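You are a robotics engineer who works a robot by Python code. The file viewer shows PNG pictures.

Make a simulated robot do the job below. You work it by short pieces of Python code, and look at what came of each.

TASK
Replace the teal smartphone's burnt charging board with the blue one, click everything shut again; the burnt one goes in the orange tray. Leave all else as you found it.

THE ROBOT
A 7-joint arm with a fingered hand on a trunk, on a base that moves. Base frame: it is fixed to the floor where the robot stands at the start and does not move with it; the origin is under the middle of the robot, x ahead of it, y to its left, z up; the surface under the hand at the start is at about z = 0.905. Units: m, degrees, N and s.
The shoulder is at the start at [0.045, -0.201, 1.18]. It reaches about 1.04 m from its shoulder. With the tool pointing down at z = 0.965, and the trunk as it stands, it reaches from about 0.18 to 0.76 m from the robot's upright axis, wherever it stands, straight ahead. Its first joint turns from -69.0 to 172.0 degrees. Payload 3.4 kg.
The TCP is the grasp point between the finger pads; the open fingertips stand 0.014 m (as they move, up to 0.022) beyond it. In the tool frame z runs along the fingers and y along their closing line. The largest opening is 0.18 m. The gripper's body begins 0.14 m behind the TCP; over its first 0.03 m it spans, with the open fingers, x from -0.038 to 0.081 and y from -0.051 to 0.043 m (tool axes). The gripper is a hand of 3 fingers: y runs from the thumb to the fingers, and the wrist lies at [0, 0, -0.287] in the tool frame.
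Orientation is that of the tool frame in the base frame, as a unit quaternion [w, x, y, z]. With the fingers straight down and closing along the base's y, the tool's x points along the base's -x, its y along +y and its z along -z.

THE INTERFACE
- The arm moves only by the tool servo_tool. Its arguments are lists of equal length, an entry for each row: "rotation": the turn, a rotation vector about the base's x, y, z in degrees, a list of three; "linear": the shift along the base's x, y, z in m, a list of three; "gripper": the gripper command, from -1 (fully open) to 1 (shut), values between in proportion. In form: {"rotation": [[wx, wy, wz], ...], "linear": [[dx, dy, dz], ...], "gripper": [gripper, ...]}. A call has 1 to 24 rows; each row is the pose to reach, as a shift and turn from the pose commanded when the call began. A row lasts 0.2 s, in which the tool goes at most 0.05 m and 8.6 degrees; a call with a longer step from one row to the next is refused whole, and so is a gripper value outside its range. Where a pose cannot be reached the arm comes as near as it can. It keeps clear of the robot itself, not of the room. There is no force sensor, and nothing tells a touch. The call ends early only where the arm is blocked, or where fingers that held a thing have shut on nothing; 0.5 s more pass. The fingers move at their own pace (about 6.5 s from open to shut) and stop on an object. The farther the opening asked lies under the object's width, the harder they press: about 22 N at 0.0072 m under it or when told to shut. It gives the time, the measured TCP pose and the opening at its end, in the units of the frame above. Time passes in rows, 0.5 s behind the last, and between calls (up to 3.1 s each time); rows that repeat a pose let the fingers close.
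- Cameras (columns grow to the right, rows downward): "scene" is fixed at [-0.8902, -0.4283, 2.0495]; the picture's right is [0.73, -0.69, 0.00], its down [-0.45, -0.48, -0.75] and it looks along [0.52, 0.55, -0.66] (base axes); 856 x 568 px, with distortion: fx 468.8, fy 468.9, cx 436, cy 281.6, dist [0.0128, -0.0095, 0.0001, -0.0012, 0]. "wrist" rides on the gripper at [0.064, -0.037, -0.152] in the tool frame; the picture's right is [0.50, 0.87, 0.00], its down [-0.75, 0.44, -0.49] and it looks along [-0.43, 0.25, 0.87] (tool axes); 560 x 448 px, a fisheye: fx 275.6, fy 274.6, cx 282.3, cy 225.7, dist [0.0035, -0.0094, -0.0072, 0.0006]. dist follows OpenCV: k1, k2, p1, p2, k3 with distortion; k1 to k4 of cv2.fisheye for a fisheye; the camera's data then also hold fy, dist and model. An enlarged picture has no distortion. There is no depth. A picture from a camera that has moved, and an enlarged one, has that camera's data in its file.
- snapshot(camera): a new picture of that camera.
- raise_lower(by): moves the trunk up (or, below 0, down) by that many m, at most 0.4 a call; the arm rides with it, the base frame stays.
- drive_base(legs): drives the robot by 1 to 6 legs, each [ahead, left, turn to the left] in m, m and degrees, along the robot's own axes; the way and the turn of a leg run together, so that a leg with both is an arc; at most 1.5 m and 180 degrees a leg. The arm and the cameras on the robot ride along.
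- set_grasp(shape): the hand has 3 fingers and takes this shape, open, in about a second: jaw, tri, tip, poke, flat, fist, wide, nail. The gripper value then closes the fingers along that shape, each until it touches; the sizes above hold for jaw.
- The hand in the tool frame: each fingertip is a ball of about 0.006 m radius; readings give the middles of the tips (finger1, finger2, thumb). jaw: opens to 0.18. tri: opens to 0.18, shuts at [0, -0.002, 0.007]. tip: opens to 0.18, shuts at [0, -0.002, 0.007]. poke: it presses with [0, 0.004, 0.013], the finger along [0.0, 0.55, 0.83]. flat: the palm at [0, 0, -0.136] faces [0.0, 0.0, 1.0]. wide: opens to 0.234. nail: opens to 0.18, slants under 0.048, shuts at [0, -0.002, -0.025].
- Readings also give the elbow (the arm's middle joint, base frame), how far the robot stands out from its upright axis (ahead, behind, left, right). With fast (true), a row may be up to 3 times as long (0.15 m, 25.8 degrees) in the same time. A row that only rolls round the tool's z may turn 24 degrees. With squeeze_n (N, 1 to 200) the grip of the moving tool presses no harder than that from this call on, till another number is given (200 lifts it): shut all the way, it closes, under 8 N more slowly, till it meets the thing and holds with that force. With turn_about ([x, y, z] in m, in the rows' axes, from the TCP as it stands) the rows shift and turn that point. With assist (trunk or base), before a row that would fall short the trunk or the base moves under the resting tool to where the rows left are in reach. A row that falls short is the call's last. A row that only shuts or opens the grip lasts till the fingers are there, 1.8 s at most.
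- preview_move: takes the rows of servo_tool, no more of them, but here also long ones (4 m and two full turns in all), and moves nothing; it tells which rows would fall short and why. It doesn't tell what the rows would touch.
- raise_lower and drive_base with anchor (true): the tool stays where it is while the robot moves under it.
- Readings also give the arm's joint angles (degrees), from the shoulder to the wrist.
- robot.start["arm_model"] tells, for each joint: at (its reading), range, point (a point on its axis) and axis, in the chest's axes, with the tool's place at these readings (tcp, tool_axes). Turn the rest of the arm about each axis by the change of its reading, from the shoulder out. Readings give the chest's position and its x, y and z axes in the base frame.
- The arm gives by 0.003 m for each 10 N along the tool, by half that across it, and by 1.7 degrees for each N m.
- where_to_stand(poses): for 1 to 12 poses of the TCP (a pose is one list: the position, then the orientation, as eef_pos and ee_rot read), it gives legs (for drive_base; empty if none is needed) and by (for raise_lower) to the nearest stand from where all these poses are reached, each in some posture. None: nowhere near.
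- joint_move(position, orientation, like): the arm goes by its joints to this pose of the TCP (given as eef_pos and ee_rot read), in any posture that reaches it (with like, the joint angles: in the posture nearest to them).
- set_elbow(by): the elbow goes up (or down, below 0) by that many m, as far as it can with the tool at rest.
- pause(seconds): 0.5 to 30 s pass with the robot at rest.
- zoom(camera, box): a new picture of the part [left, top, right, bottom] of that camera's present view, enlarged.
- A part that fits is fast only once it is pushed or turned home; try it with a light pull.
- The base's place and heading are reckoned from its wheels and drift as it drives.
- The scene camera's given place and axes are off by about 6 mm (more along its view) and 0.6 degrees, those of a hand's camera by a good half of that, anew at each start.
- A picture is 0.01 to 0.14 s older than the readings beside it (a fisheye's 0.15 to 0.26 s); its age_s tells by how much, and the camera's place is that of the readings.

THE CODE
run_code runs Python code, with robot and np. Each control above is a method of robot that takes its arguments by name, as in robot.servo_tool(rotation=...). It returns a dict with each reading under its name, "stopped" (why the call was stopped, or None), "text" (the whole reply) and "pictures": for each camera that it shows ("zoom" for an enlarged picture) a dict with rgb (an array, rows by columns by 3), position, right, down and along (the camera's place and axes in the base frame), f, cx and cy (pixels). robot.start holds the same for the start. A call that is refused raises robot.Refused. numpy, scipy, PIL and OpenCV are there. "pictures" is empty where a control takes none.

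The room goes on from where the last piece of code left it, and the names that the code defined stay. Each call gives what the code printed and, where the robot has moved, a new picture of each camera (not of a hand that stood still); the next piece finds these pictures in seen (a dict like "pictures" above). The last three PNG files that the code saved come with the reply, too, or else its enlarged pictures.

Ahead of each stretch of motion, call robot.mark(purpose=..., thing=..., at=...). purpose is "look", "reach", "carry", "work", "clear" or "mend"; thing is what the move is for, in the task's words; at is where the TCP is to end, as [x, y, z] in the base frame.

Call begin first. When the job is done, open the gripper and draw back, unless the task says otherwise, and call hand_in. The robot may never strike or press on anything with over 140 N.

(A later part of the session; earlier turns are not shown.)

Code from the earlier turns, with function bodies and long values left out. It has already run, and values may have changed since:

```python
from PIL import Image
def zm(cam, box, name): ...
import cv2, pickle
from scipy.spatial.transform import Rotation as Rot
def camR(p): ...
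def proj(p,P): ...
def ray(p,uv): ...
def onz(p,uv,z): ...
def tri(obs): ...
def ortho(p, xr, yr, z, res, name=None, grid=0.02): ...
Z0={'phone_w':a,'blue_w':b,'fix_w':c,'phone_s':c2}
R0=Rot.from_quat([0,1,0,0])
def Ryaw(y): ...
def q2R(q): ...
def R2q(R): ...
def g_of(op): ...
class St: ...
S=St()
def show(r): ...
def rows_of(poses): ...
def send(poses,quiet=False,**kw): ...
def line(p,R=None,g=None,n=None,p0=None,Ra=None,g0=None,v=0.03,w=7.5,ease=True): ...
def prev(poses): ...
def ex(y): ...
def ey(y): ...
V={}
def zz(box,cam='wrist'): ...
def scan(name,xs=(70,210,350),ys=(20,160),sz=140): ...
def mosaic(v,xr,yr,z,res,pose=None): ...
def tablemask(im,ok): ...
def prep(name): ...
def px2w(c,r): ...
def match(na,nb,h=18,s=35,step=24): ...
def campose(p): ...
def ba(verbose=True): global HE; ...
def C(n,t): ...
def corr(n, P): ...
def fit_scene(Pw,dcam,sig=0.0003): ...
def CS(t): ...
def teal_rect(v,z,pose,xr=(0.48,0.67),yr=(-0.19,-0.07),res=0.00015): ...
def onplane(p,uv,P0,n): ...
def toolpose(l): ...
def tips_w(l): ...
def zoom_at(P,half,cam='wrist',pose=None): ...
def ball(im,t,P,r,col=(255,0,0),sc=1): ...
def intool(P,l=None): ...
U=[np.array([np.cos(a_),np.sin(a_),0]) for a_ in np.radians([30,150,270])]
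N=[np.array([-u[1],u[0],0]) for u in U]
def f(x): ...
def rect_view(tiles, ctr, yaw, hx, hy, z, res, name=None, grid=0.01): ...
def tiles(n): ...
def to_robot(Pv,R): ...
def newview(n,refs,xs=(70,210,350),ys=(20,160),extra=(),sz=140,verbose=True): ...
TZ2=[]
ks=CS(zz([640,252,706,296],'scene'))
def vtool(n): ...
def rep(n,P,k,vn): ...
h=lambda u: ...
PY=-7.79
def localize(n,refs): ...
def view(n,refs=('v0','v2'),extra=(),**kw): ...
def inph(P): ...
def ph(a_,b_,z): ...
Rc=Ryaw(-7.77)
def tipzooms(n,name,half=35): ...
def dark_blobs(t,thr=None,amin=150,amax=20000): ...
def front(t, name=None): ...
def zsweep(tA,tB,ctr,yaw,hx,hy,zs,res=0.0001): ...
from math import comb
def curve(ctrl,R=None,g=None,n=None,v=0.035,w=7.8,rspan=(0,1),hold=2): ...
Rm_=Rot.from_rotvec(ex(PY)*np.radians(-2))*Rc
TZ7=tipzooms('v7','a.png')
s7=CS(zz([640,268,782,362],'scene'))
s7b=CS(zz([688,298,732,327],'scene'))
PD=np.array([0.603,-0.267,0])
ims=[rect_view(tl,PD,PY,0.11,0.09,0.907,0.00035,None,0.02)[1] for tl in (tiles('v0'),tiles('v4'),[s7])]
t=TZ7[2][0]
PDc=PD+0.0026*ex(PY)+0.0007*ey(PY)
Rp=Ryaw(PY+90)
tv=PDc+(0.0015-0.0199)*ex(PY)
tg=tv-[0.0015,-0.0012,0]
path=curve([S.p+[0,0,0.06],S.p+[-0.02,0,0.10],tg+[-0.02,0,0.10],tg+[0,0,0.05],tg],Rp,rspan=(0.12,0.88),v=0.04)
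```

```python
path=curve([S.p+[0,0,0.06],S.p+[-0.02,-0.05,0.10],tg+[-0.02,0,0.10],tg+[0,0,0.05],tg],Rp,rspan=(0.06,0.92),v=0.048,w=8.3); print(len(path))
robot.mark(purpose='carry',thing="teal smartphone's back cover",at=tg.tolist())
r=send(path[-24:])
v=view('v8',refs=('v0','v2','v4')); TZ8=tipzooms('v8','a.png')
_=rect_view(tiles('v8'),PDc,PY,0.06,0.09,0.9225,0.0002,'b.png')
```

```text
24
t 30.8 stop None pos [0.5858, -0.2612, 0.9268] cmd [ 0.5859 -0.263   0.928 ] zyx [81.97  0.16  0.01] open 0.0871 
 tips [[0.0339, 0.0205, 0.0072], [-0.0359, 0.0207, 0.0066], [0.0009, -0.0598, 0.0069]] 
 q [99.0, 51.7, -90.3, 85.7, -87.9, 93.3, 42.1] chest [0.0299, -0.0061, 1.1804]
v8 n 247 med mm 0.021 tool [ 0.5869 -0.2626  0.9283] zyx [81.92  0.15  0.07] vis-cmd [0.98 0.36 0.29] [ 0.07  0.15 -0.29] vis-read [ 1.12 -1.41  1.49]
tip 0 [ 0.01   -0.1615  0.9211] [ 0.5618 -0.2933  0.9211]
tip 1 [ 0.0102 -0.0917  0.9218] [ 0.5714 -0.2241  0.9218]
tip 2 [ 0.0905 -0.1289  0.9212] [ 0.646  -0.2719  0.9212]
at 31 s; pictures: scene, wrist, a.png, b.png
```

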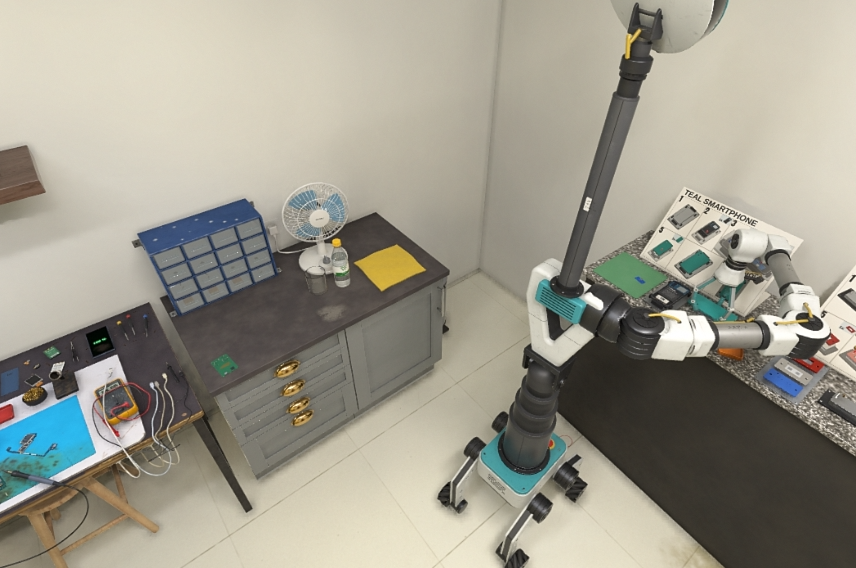

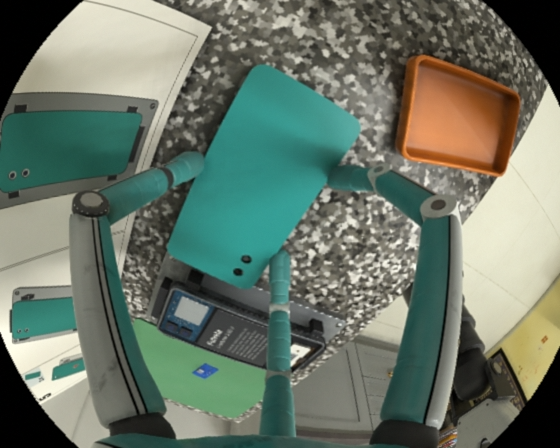

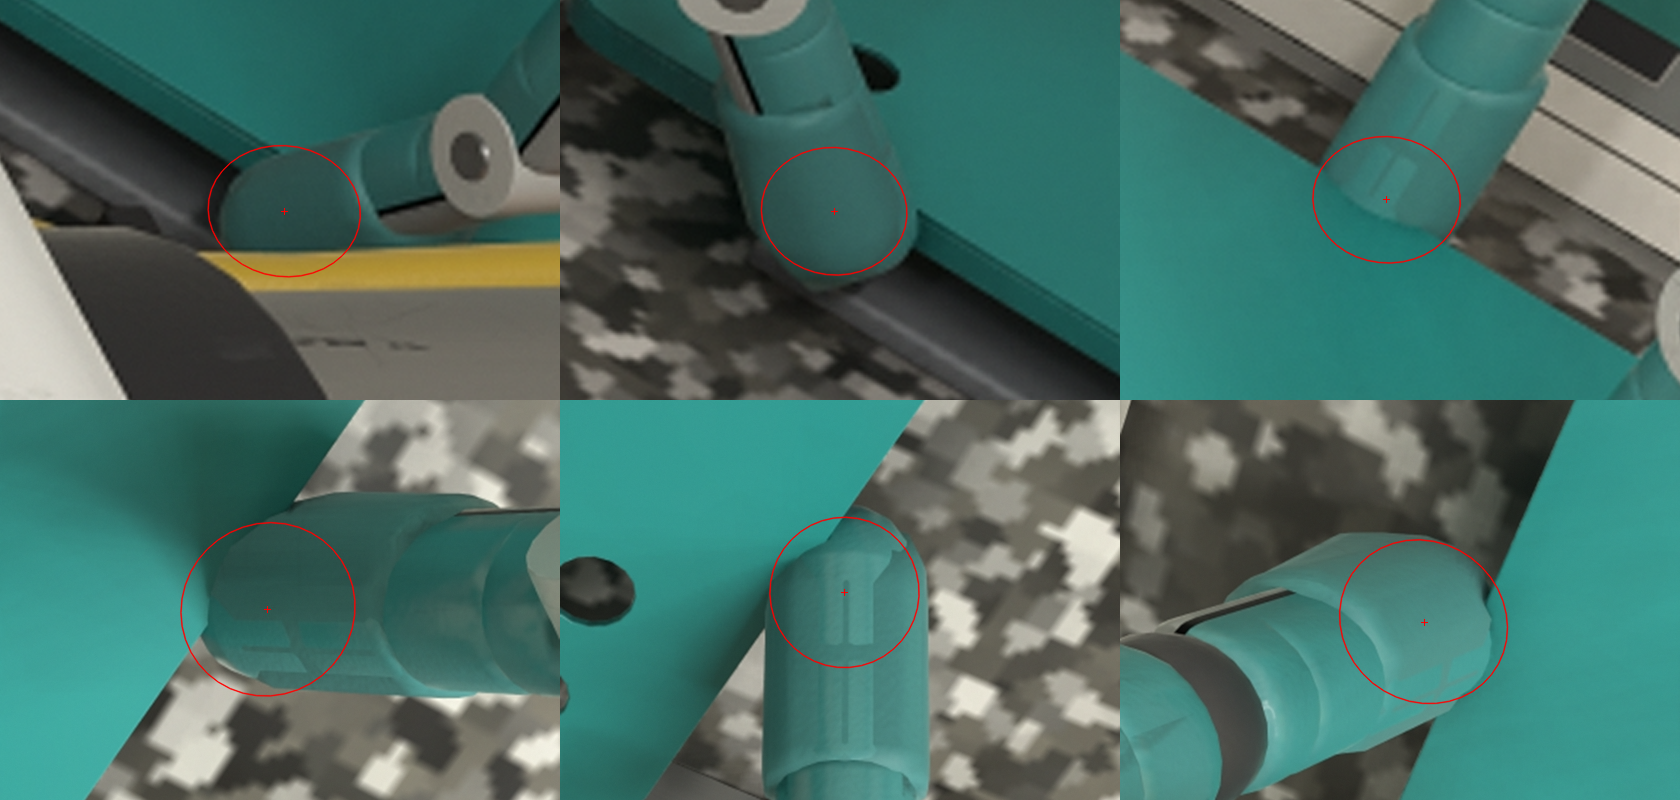

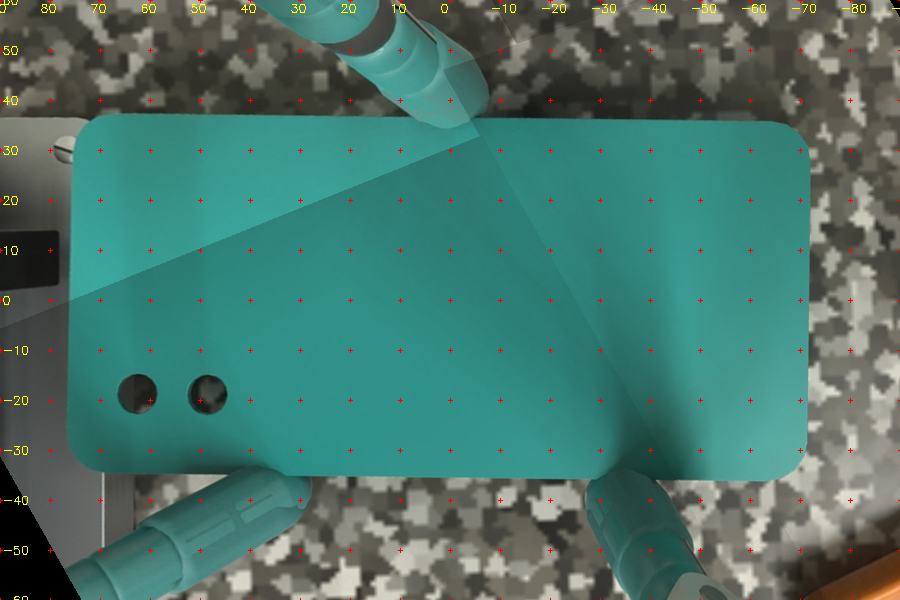

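```python
s8=CS(zz([645,283,690,313],'scene')); Image.fromarray(s8['rgb']).resize((1712,1138),Image.BICUBIC).save('a.png')
w8=C('v8',zz([270,315,340,385]))
tg=S.p+0.0012*ex(PY)-0.0015*ey(PY)+[0,0,-0.0043]
robot.mark(purpose='carry',thing="teal smartphone's back cover",at=tg.tolist())
r=send(line(tg,n=3))
cover_rest_cmd=(S.p.copy(),S.R)
robot.mark(purpose='clear',thing="teal smartphone's back cover",at=tg.tolist())
r=send([(S.p,S.R,g_of(0.122))])
v=view('v9',refs=('v0','v4','v8'))
_=rect_view(tiles('v9'),PDc,PY,0.06,0.09,0.9192,0.0002,'b.png')
s9=CS(zz([682,286,742,326],'scene')); Image.fromarray(np.hstack([s9['rgb'][:560],w8['rgb']])).save('c.png')
```

```text
t 31.8 stop None pos [0.5862, -0.2654, 0.924] cmd [ 0.5869 -0.2646  0.9237] zyx [81.97  0.16  0.01] open 0.0871 
 tips [[0.0339, 0.0205, 0.0072], [-0.0359, 0.0207, 0.0066], [0.0009, -0.0598, 0.0069]] 
 q [98.6, 52.0, -90.3, 85.8, -88.1, 93.0, 41.9] chest [0.0299, -0.0062, 1.1804]
t 33.7 stop None pos [0.5867, -0.2643, 0.9242] cmd [ 0.5869 -0.2646  0.9237] zyx [81.97  0.16  0.01] open 0.1212 
 tips [[0.0583, 0.0333, 0.0073], [-0.0578, 0.033, 0.0062], [-0.0001, -0.0678, 0.0075]] 
 q [98.6, 52.0, -90.3, 85.8, -88.1, 92.9, 42.0] chest [0.0299, -0.0061, 1.1804]
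v9 n 341 med mm 0.016 tool [ 0.5865 -0.2647  0.9237] zyx [81.91  0.15  0.08] vis-cmd [-0.45 -0.07 -0.01] [ 0.07  0.15 -0.3 ] vis-read [-0.23 -0.38 -0.51]
at 34 s; pictures: scene, wrist, a.png, b.png, c.png
```

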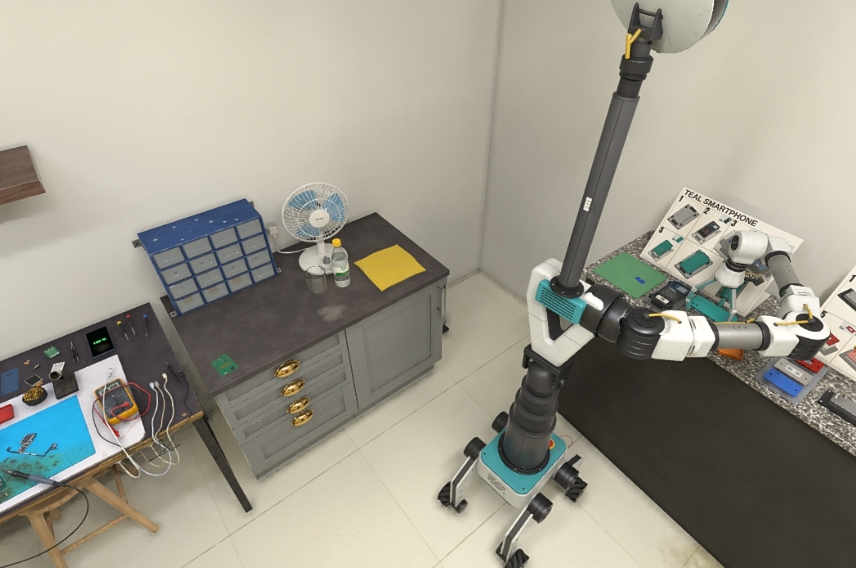

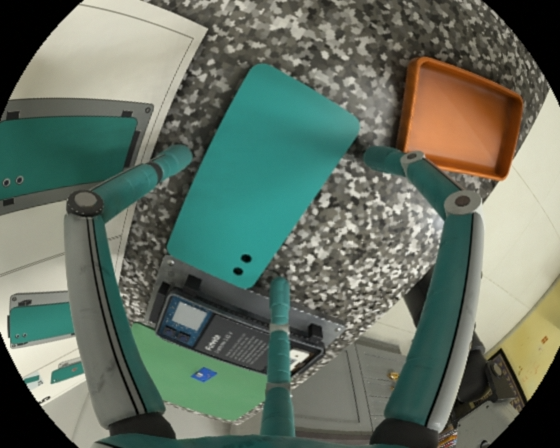

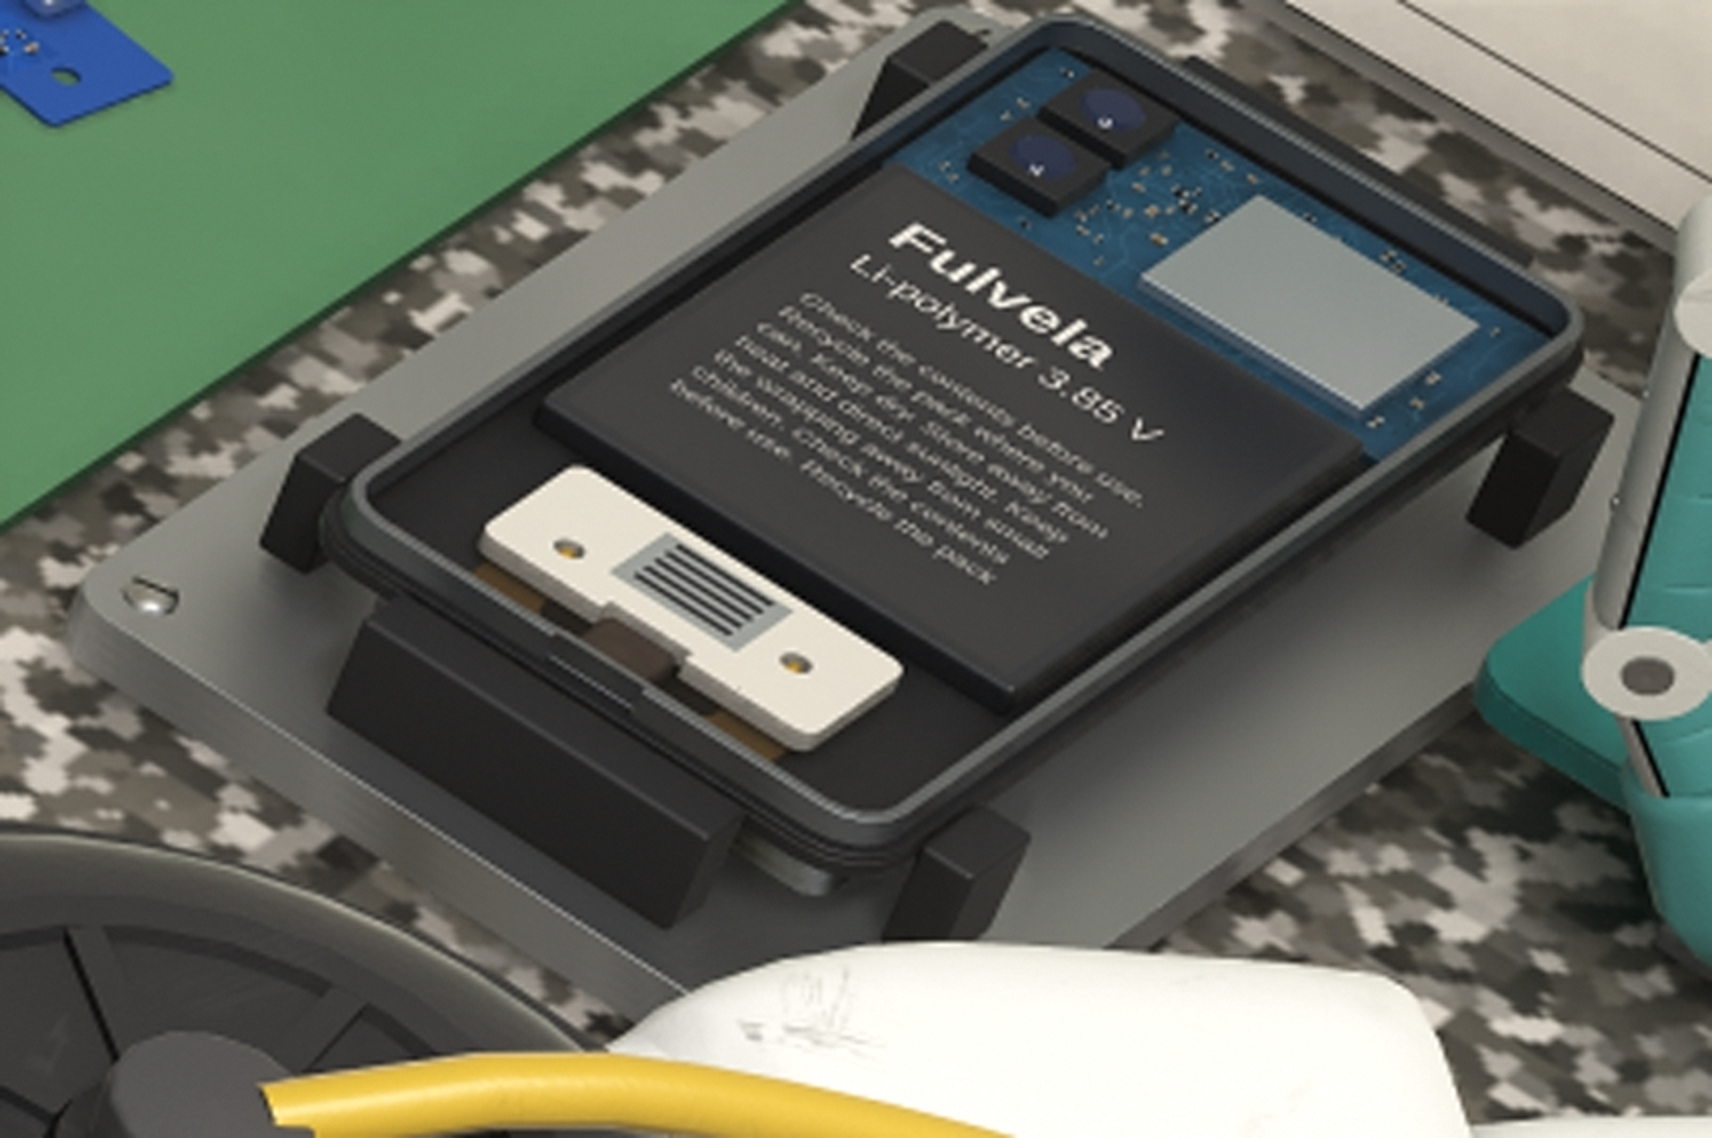

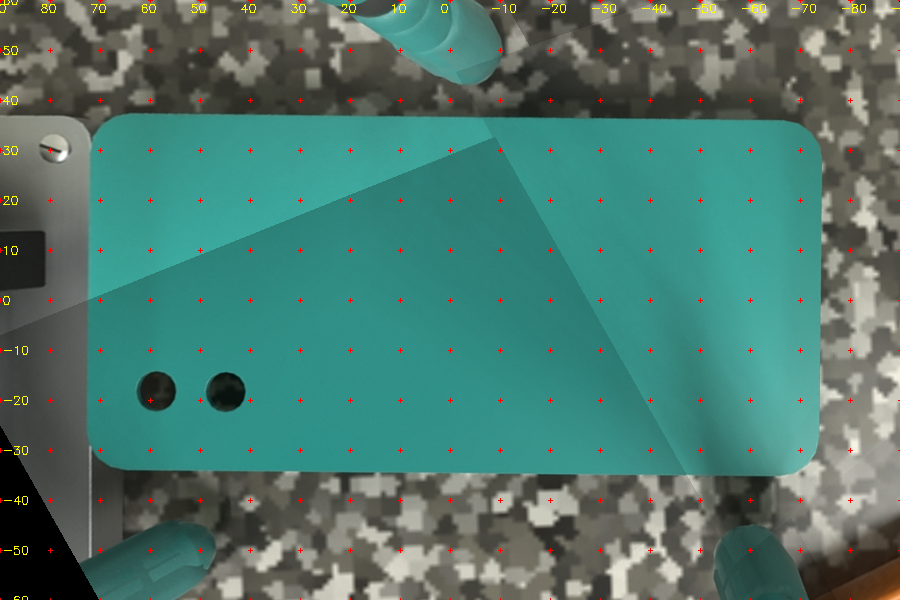

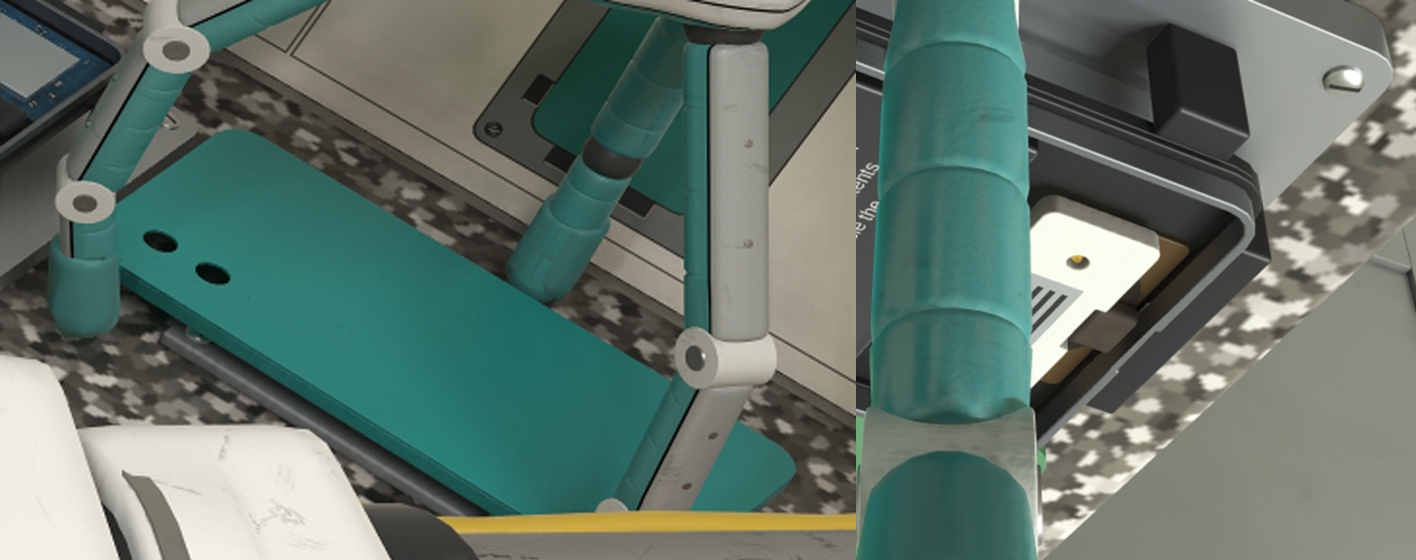

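```python
X,e=tri([(s8,h((796,662))),(w8,(1078-856,262))]); print('speaker right hole',inph(X),e)
X,e=tri([(s8,h((815,740))),(w8,(1158-856,243))]); print('speaker front right corner',inph(X),e)
robot.mark(purpose='clear',thing="teal smartphone's back cover",at=(S.p+[-0.012,0.012,0.05]).tolist())
r=send(curve([S.p+[0,0,0.035],S.p+[-0.012,0.012,0.05]],n=5,hold=0))
SP=ph(-0.0545,0,0.93)
tg=SP.copy(); tg[2]=0.958
robot.mark(purpose='reach',thing="speaker over the burnt charging board",at=[float(SP[0]),float(SP[1]),0.915])
r=robot.set_grasp(shape='nail'); show(r)
Rs=Ryaw(PY+90+0.3)
r=send(curve([tg+[0,0,0.02],tg],Rs,g=g_of(0.028),n=22,hold=2),squeeze_n=8)
v=view('v10',refs=('v0','v4','v9'))
_=rect_view(tiles('v10'),SP,PY,0.03,0.045,0.931,0.0001,'a.png',0.005)
```

```text
speaker right hole [-0.0535 -0.013   0.9321] [7e-05, 7e-05]
speaker front right corner [-0.0617 -0.021   0.9312] [1e-05, 1e-05]
t 35.2 stop None pos [0.5738, -0.2511, 0.9732] cmd [ 0.5749 -0.2526  0.9737] zyx [82.38  0.17 -0.15] open 0.1212 
 tips [[0.0583, 0.0333, 0.0073], [-0.0578, 0.033, 0.0062], [0.0004, -0.0674, 0.0076]] 
 q [102.3, 51.4, -89.3, 87.5, -85.7, 97.0, 43.9] chest [0.0295, -0.0054, 1.1853]
t 36.1 stop None pos [0.5738, -0.2512, 0.9735] cmd [ 0.5749 -0.2526  0.9737] zyx [82.38  0.17 -0.15] open 0.1799 
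 tips [[0.084, 0.0477, 0.0065], [-0.0844, 0.0475, 0.0078], [0.0003, -0.0969, 0.0063]] 
 q [102.4, 51.5, -89.3, 87.5, -85.7, 97.0, 43.9] chest [0.0295, -0.0054, 1.1853]
t 41.0 stop None pos [0.519, -0.1243, 0.9598] cmd [ 0.5198 -0.1245  0.958 ] zyx [82.38  0.17 -0.15] open 0.0279 
 tips [[0.0175, 0.0115, -0.0247], [-0.0182, 0.0094, -0.0245], [-0.0003, -0.02, -0.0252]] 
 q [100.3, 41.9, -88.1, 98.4, -85.1, 95.1, 64.4] chest [0.0284, -0.0051, 1.186]
v10 n 196 med mm 0.022 tool [ 0.5205 -0.1254  0.9587] zyx [82.4   0.09  0.11] vis-cmd [ 0.74 -0.86  0.74] [ 0.11  0.09 -0.11] vis-read [ 1.55 -1.08 -1.06]
at 41 s; pictures: scene, wrist, a.png
```

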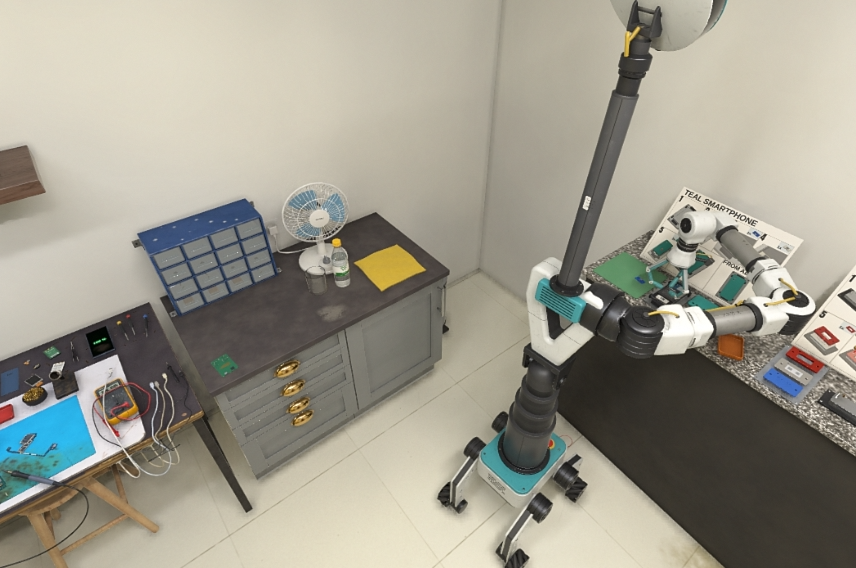

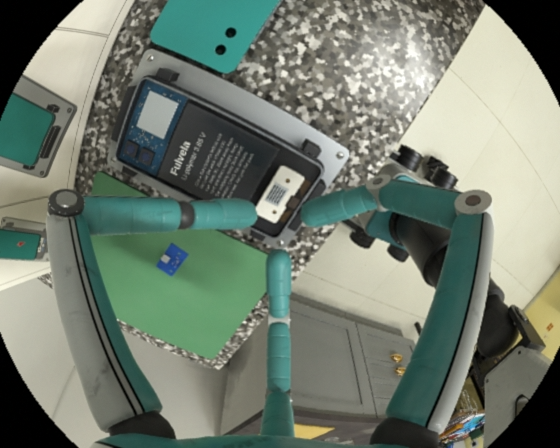

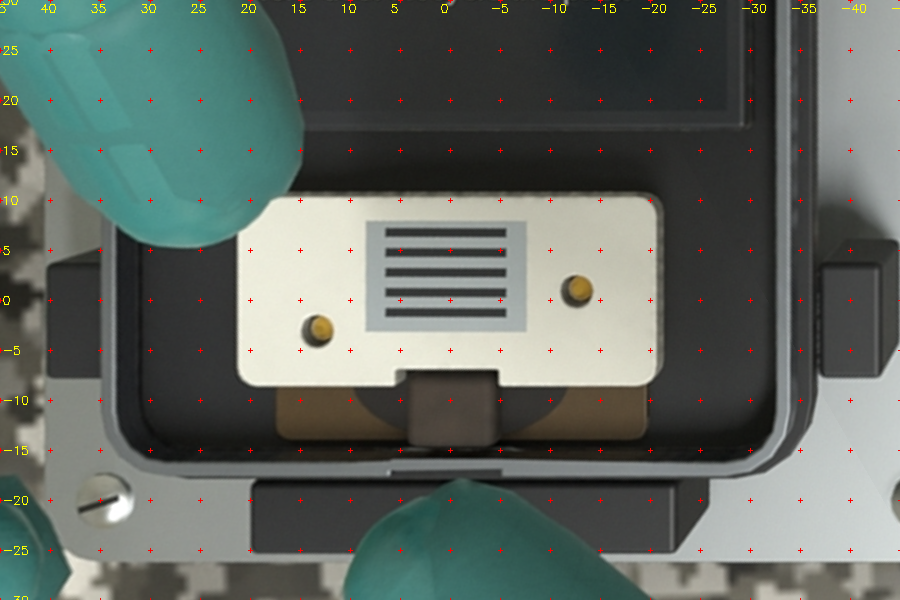

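```python
TZ10=tipzooms('v10','a.png',half=25)
w10=C('v10',zz([240,155,325,240])); V['v10']['tiles'].append(w10)
pv,Rv=vtool('v10')
s10=zoom_at(pv+[0,0,0.025],14,'scene'); Image.fromarray(s10['rgb']).resize((1712,1138),Image.BICUBIC).save('b.png')
n10=C('v10',zz([232,185,327,280])); Image.fromarray(n10['rgb']).resize((1120,1120),Image.BICUBIC).save('c.png')
zs=np.arange(0.926,0.935,0.0001)
print('speaker top',zsweep([w10],[s8],SP+0.003*ex(PY),PY,0.006,0.009,zs))
print('battery top',zsweep(tiles('v10'),[s8],ph(-0.01,-0.005,0),PY,0.012,0.012,zs))
```

```text
tip 0 [-0.065  -0.0183  0.9834] [ 0.5069 -0.1412  0.9834]
tip 1 [-0.0631  0.0174  0.9833] [ 0.5137 -0.1061  0.9833]
tip 2 [-0.0336 -0.0004  0.9839] [ 0.5404 -0.1278  0.9839]
speaker top (0.9323, 0.966)
battery top (0.9316, 0.876)
at 41 s; pictures: a.png, b.png, c.png
```

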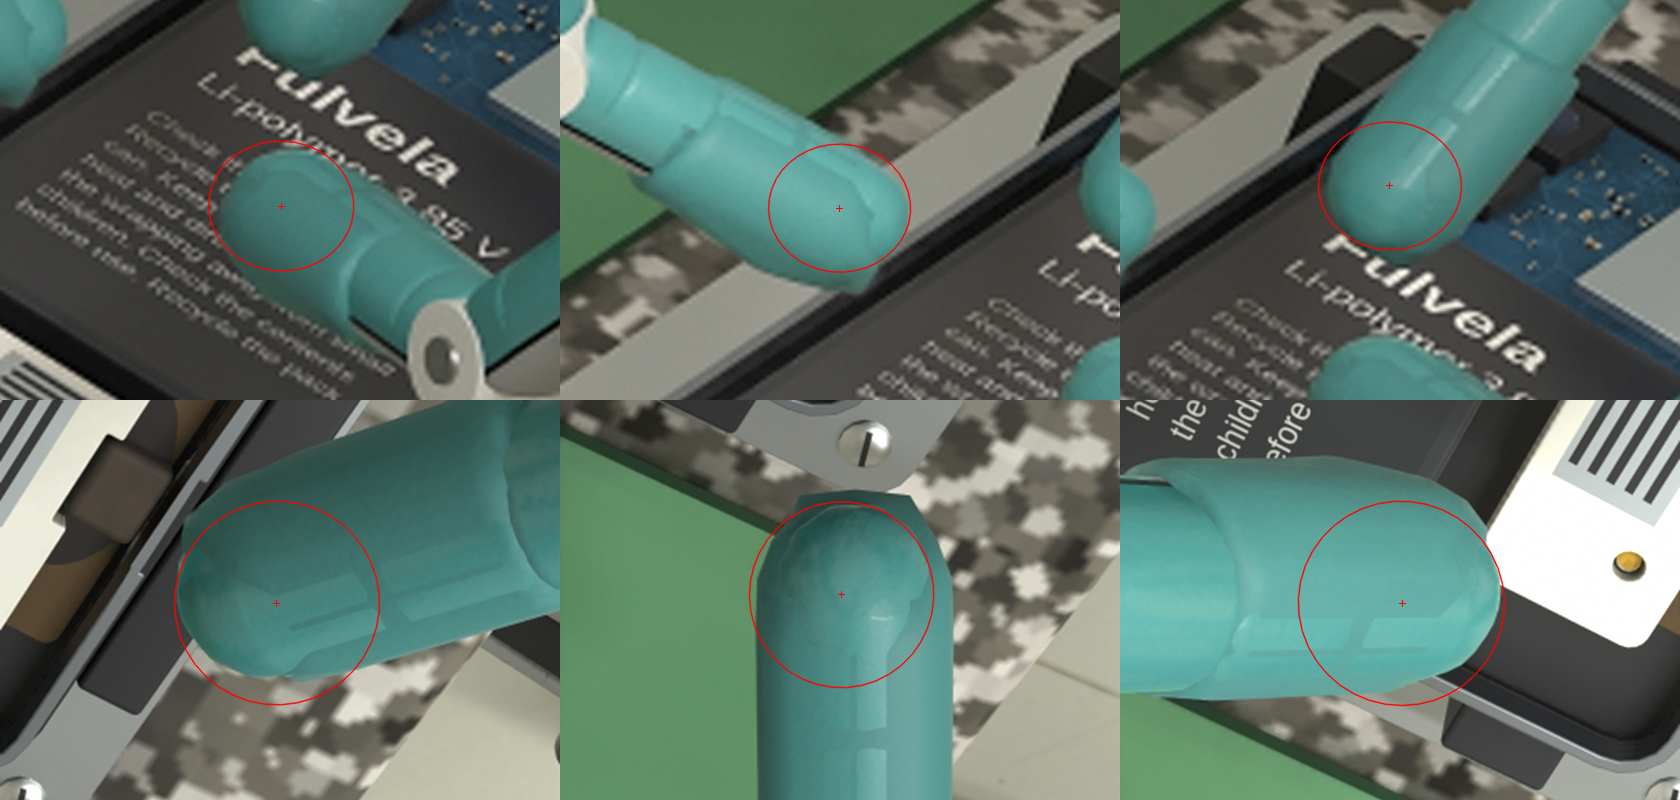

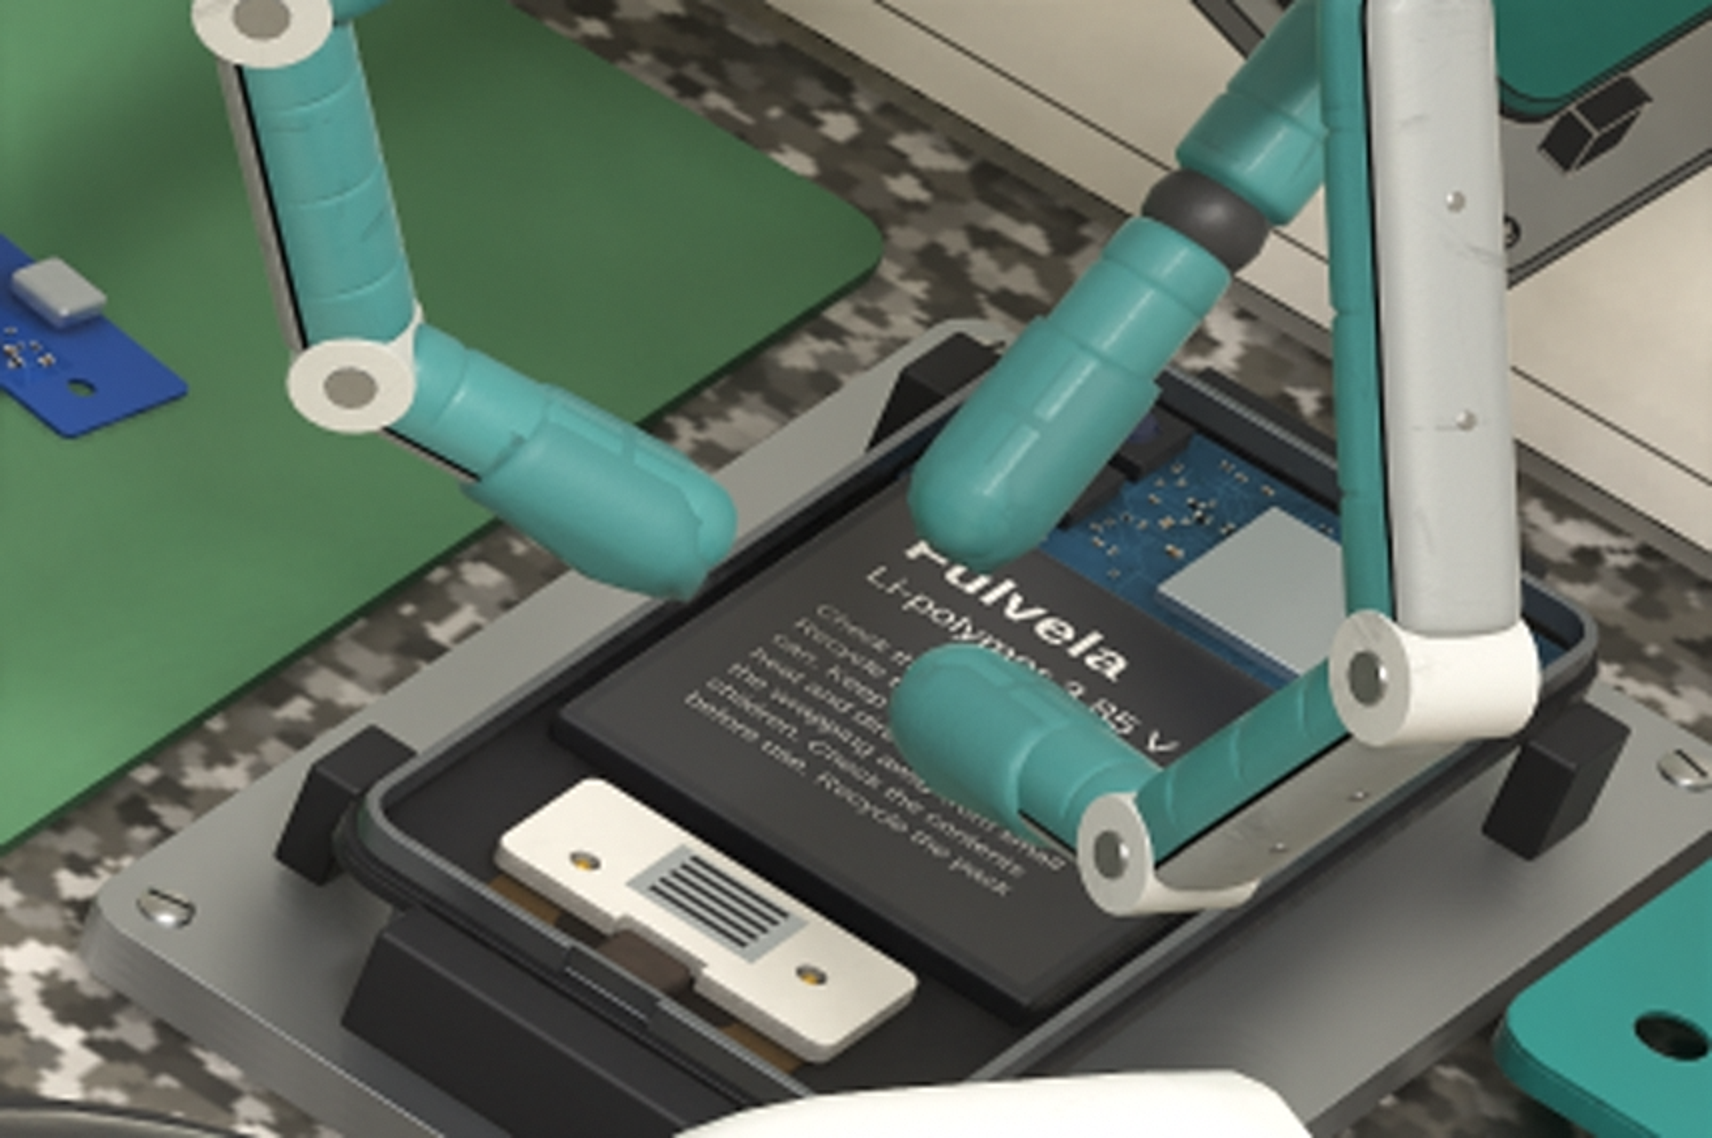

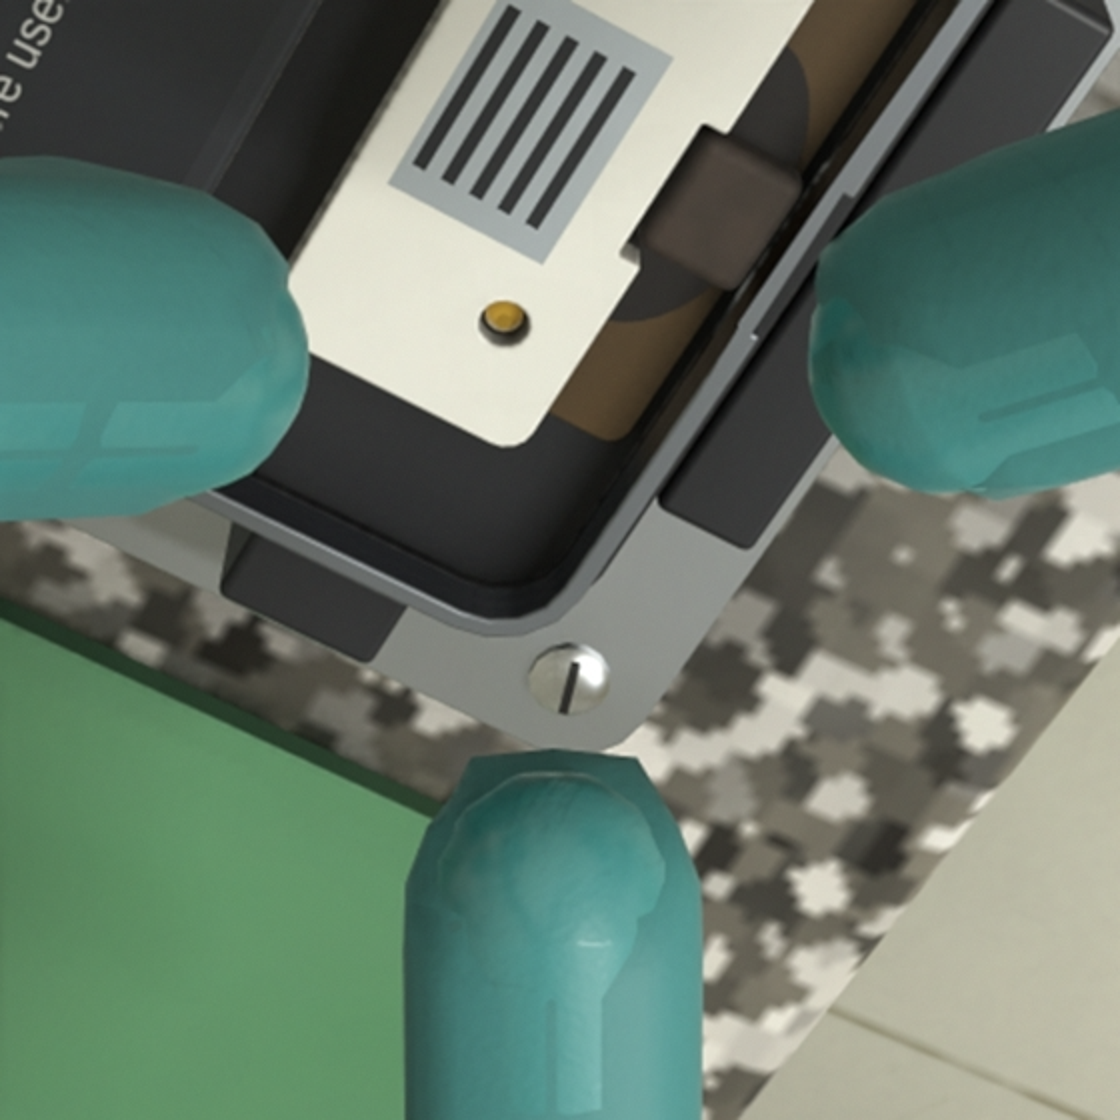

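```python
def fplane(vn,k,t,uv,side):
    pv,Rv=vtool(vn); n=Rv.apply(N[k]); P=onplane(t,uv,pv+n*side,n); q=Rv.inv().apply(P-pv); return np.round(np.array([q@U[k],q[2]])*1000,1)
for uw in [(468,758),(640,757)]:
    X,e=tri([(n10,h(uw)),(s10,h((688,601)))]); rep('f2 nail corner %s'%e[0],X,1,'v10')
print('f2 distal joint',fplane('v10',1,s10,h((350,387)),-0.0069))
print('f1 distal joint',fplane('v10',0,s10,h((1110,853)),0.0069),'mid',fplane('v10',0,s10,h((1368,678)),0.0072))
for uv in [(688,601),(650,594),(600,582),(560,563),(510,530),(463,492)]: print(uv,fplane('v10',1,s10,h(uv),-0.0043))
print('v2 thumb')
t=CS(TZ2[2][0]); f_=lambda u:((u[0]-1120+576-0.5)/2,(u[1]+290-0.5)/2)
for uv in [(1390,355),(1440,325),(1500,285),(1548,200)]: print(uv,fplane('v2',2,t,f_(uv),0.0043))
print('v2 f1: joint',fplane('v2',0,ks,h((205,843)),-0.0069))
for uv in [(165,1057),(117,975)]: print(uv,fplane('v2',0,ks,h(uv),-0.0043),fplane('v2',0,ks,h(uv),0.0043))
def side_view(vn,k,t,side,r0,r1,z0,z1,res=0.00007):
    pv,Rv=vtool(vn); rr=np.arange(r0,r1,res); zq=np.arange(z0,z1,res); z_,r_=np.meshgrid(zq,rr,indexing='ij')
    q=r_[...,None]*U[k]+N[k]*side; q[...,2]=z_; P=pv+q@Rv.as_matrix().T; uv=proj(t,P).astype(np.float32)
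    o=cv2.remap(np.ascontiguousarray(t['rgb']),uv[...,0],uv[...,1],cv2.INTER_CUBIC)
    for z in np.arange(np.ceil(z0/0.005),z1/0.005)*0.005:
        r=int((z-z0)/res); cv2.putText(o,'%.0f'%(z*1000),(2,r+4),0,0.4,(255,255,0),1)
        for x in np.arange(np.ceil(r0/0.005),r1/0.005)*0.005:
            c_=int((x-r0)/res); cv2.drawMarker(o,(c_,r),(255,0,0),0,5,1); cv2.putText(o,'%.0f'%(x*1000),(c_-8,12),0,0.4,(255,255,0),1)
    return o
f1z=C('v10',zz([292,160,392,260]))
Image.fromarray(np.hstack([side_view('v10',1,s10,-0.0043,0.008,0.06,-0.05,-0.01),side_view('v10',0,f1z,-0.0043,0.008,0.06,-0.05,-0.01)])).save('a.png')
```

```text
f2 nail corner 0.00219 tool [-15.9   5.2 -14. ] radial 16.4 side 3.4 world [ 0.5175 -0.109   0.9728]
f2 nail corner 7e-05 tool [-11.6  11.8 -17.9] radial 16.0 side -4.4 world [ 0.5104 -0.1123  0.9767]
f2 distal joint [ 56.5 -36.7]
f1 distal joint [ 57.7 -37. ] mid [ 79.9 -82.1]
(688, 601) [ 16.  -17.9]
(650, 594) [ 19.8 -17.5]
(600, 582) [ 25.  -17.4]
(560, 563) [ 29.5 -18.6]
(510, 530) [ 35.5 -21.3]
(463, 492) [ 41.4 -24.7]
v2 thumb
(1390, 355) [72.1 13.5]
(1440, 325) [75.4  6.4]
(1500, 285) [79.1 -2.5]
(1548, 200) [ 79.7 -15.7]
v2 f1: joint [ 80.6 -28.9]
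(165, 1057) [71.5 13.4] [64.7 21.9]
(117, 975) [83.6 -3. ] [76.9  5.4]
at 41 s; pictures: a.png
```

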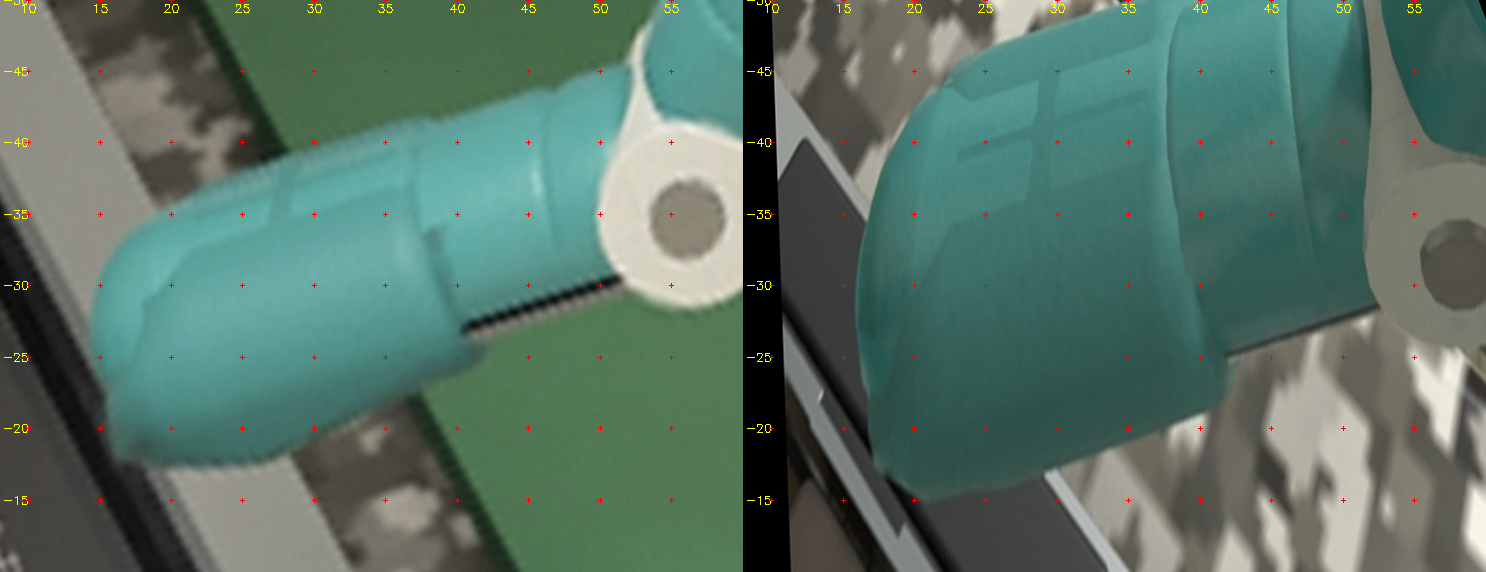

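```python
ims=[rect_view(tl,SP,PY,0.022,0.037,0.9323,0.00007,None,0.005)[1] for tl in ([w10]+tiles('v10'),[s8])]
Image.fromarray(np.vstack(ims)).save('a.png')
ims=[rect_view(tl,SP,PY,0.022,0.037,0.9293,0.00007,None,0.005)[1] for tl in ([w10]+tiles('v10'),[w8])]
Image.fromarray(np.vstack(ims)).save('b.png')
```

```text
at 41 s; pictures: a.png, b.png
```

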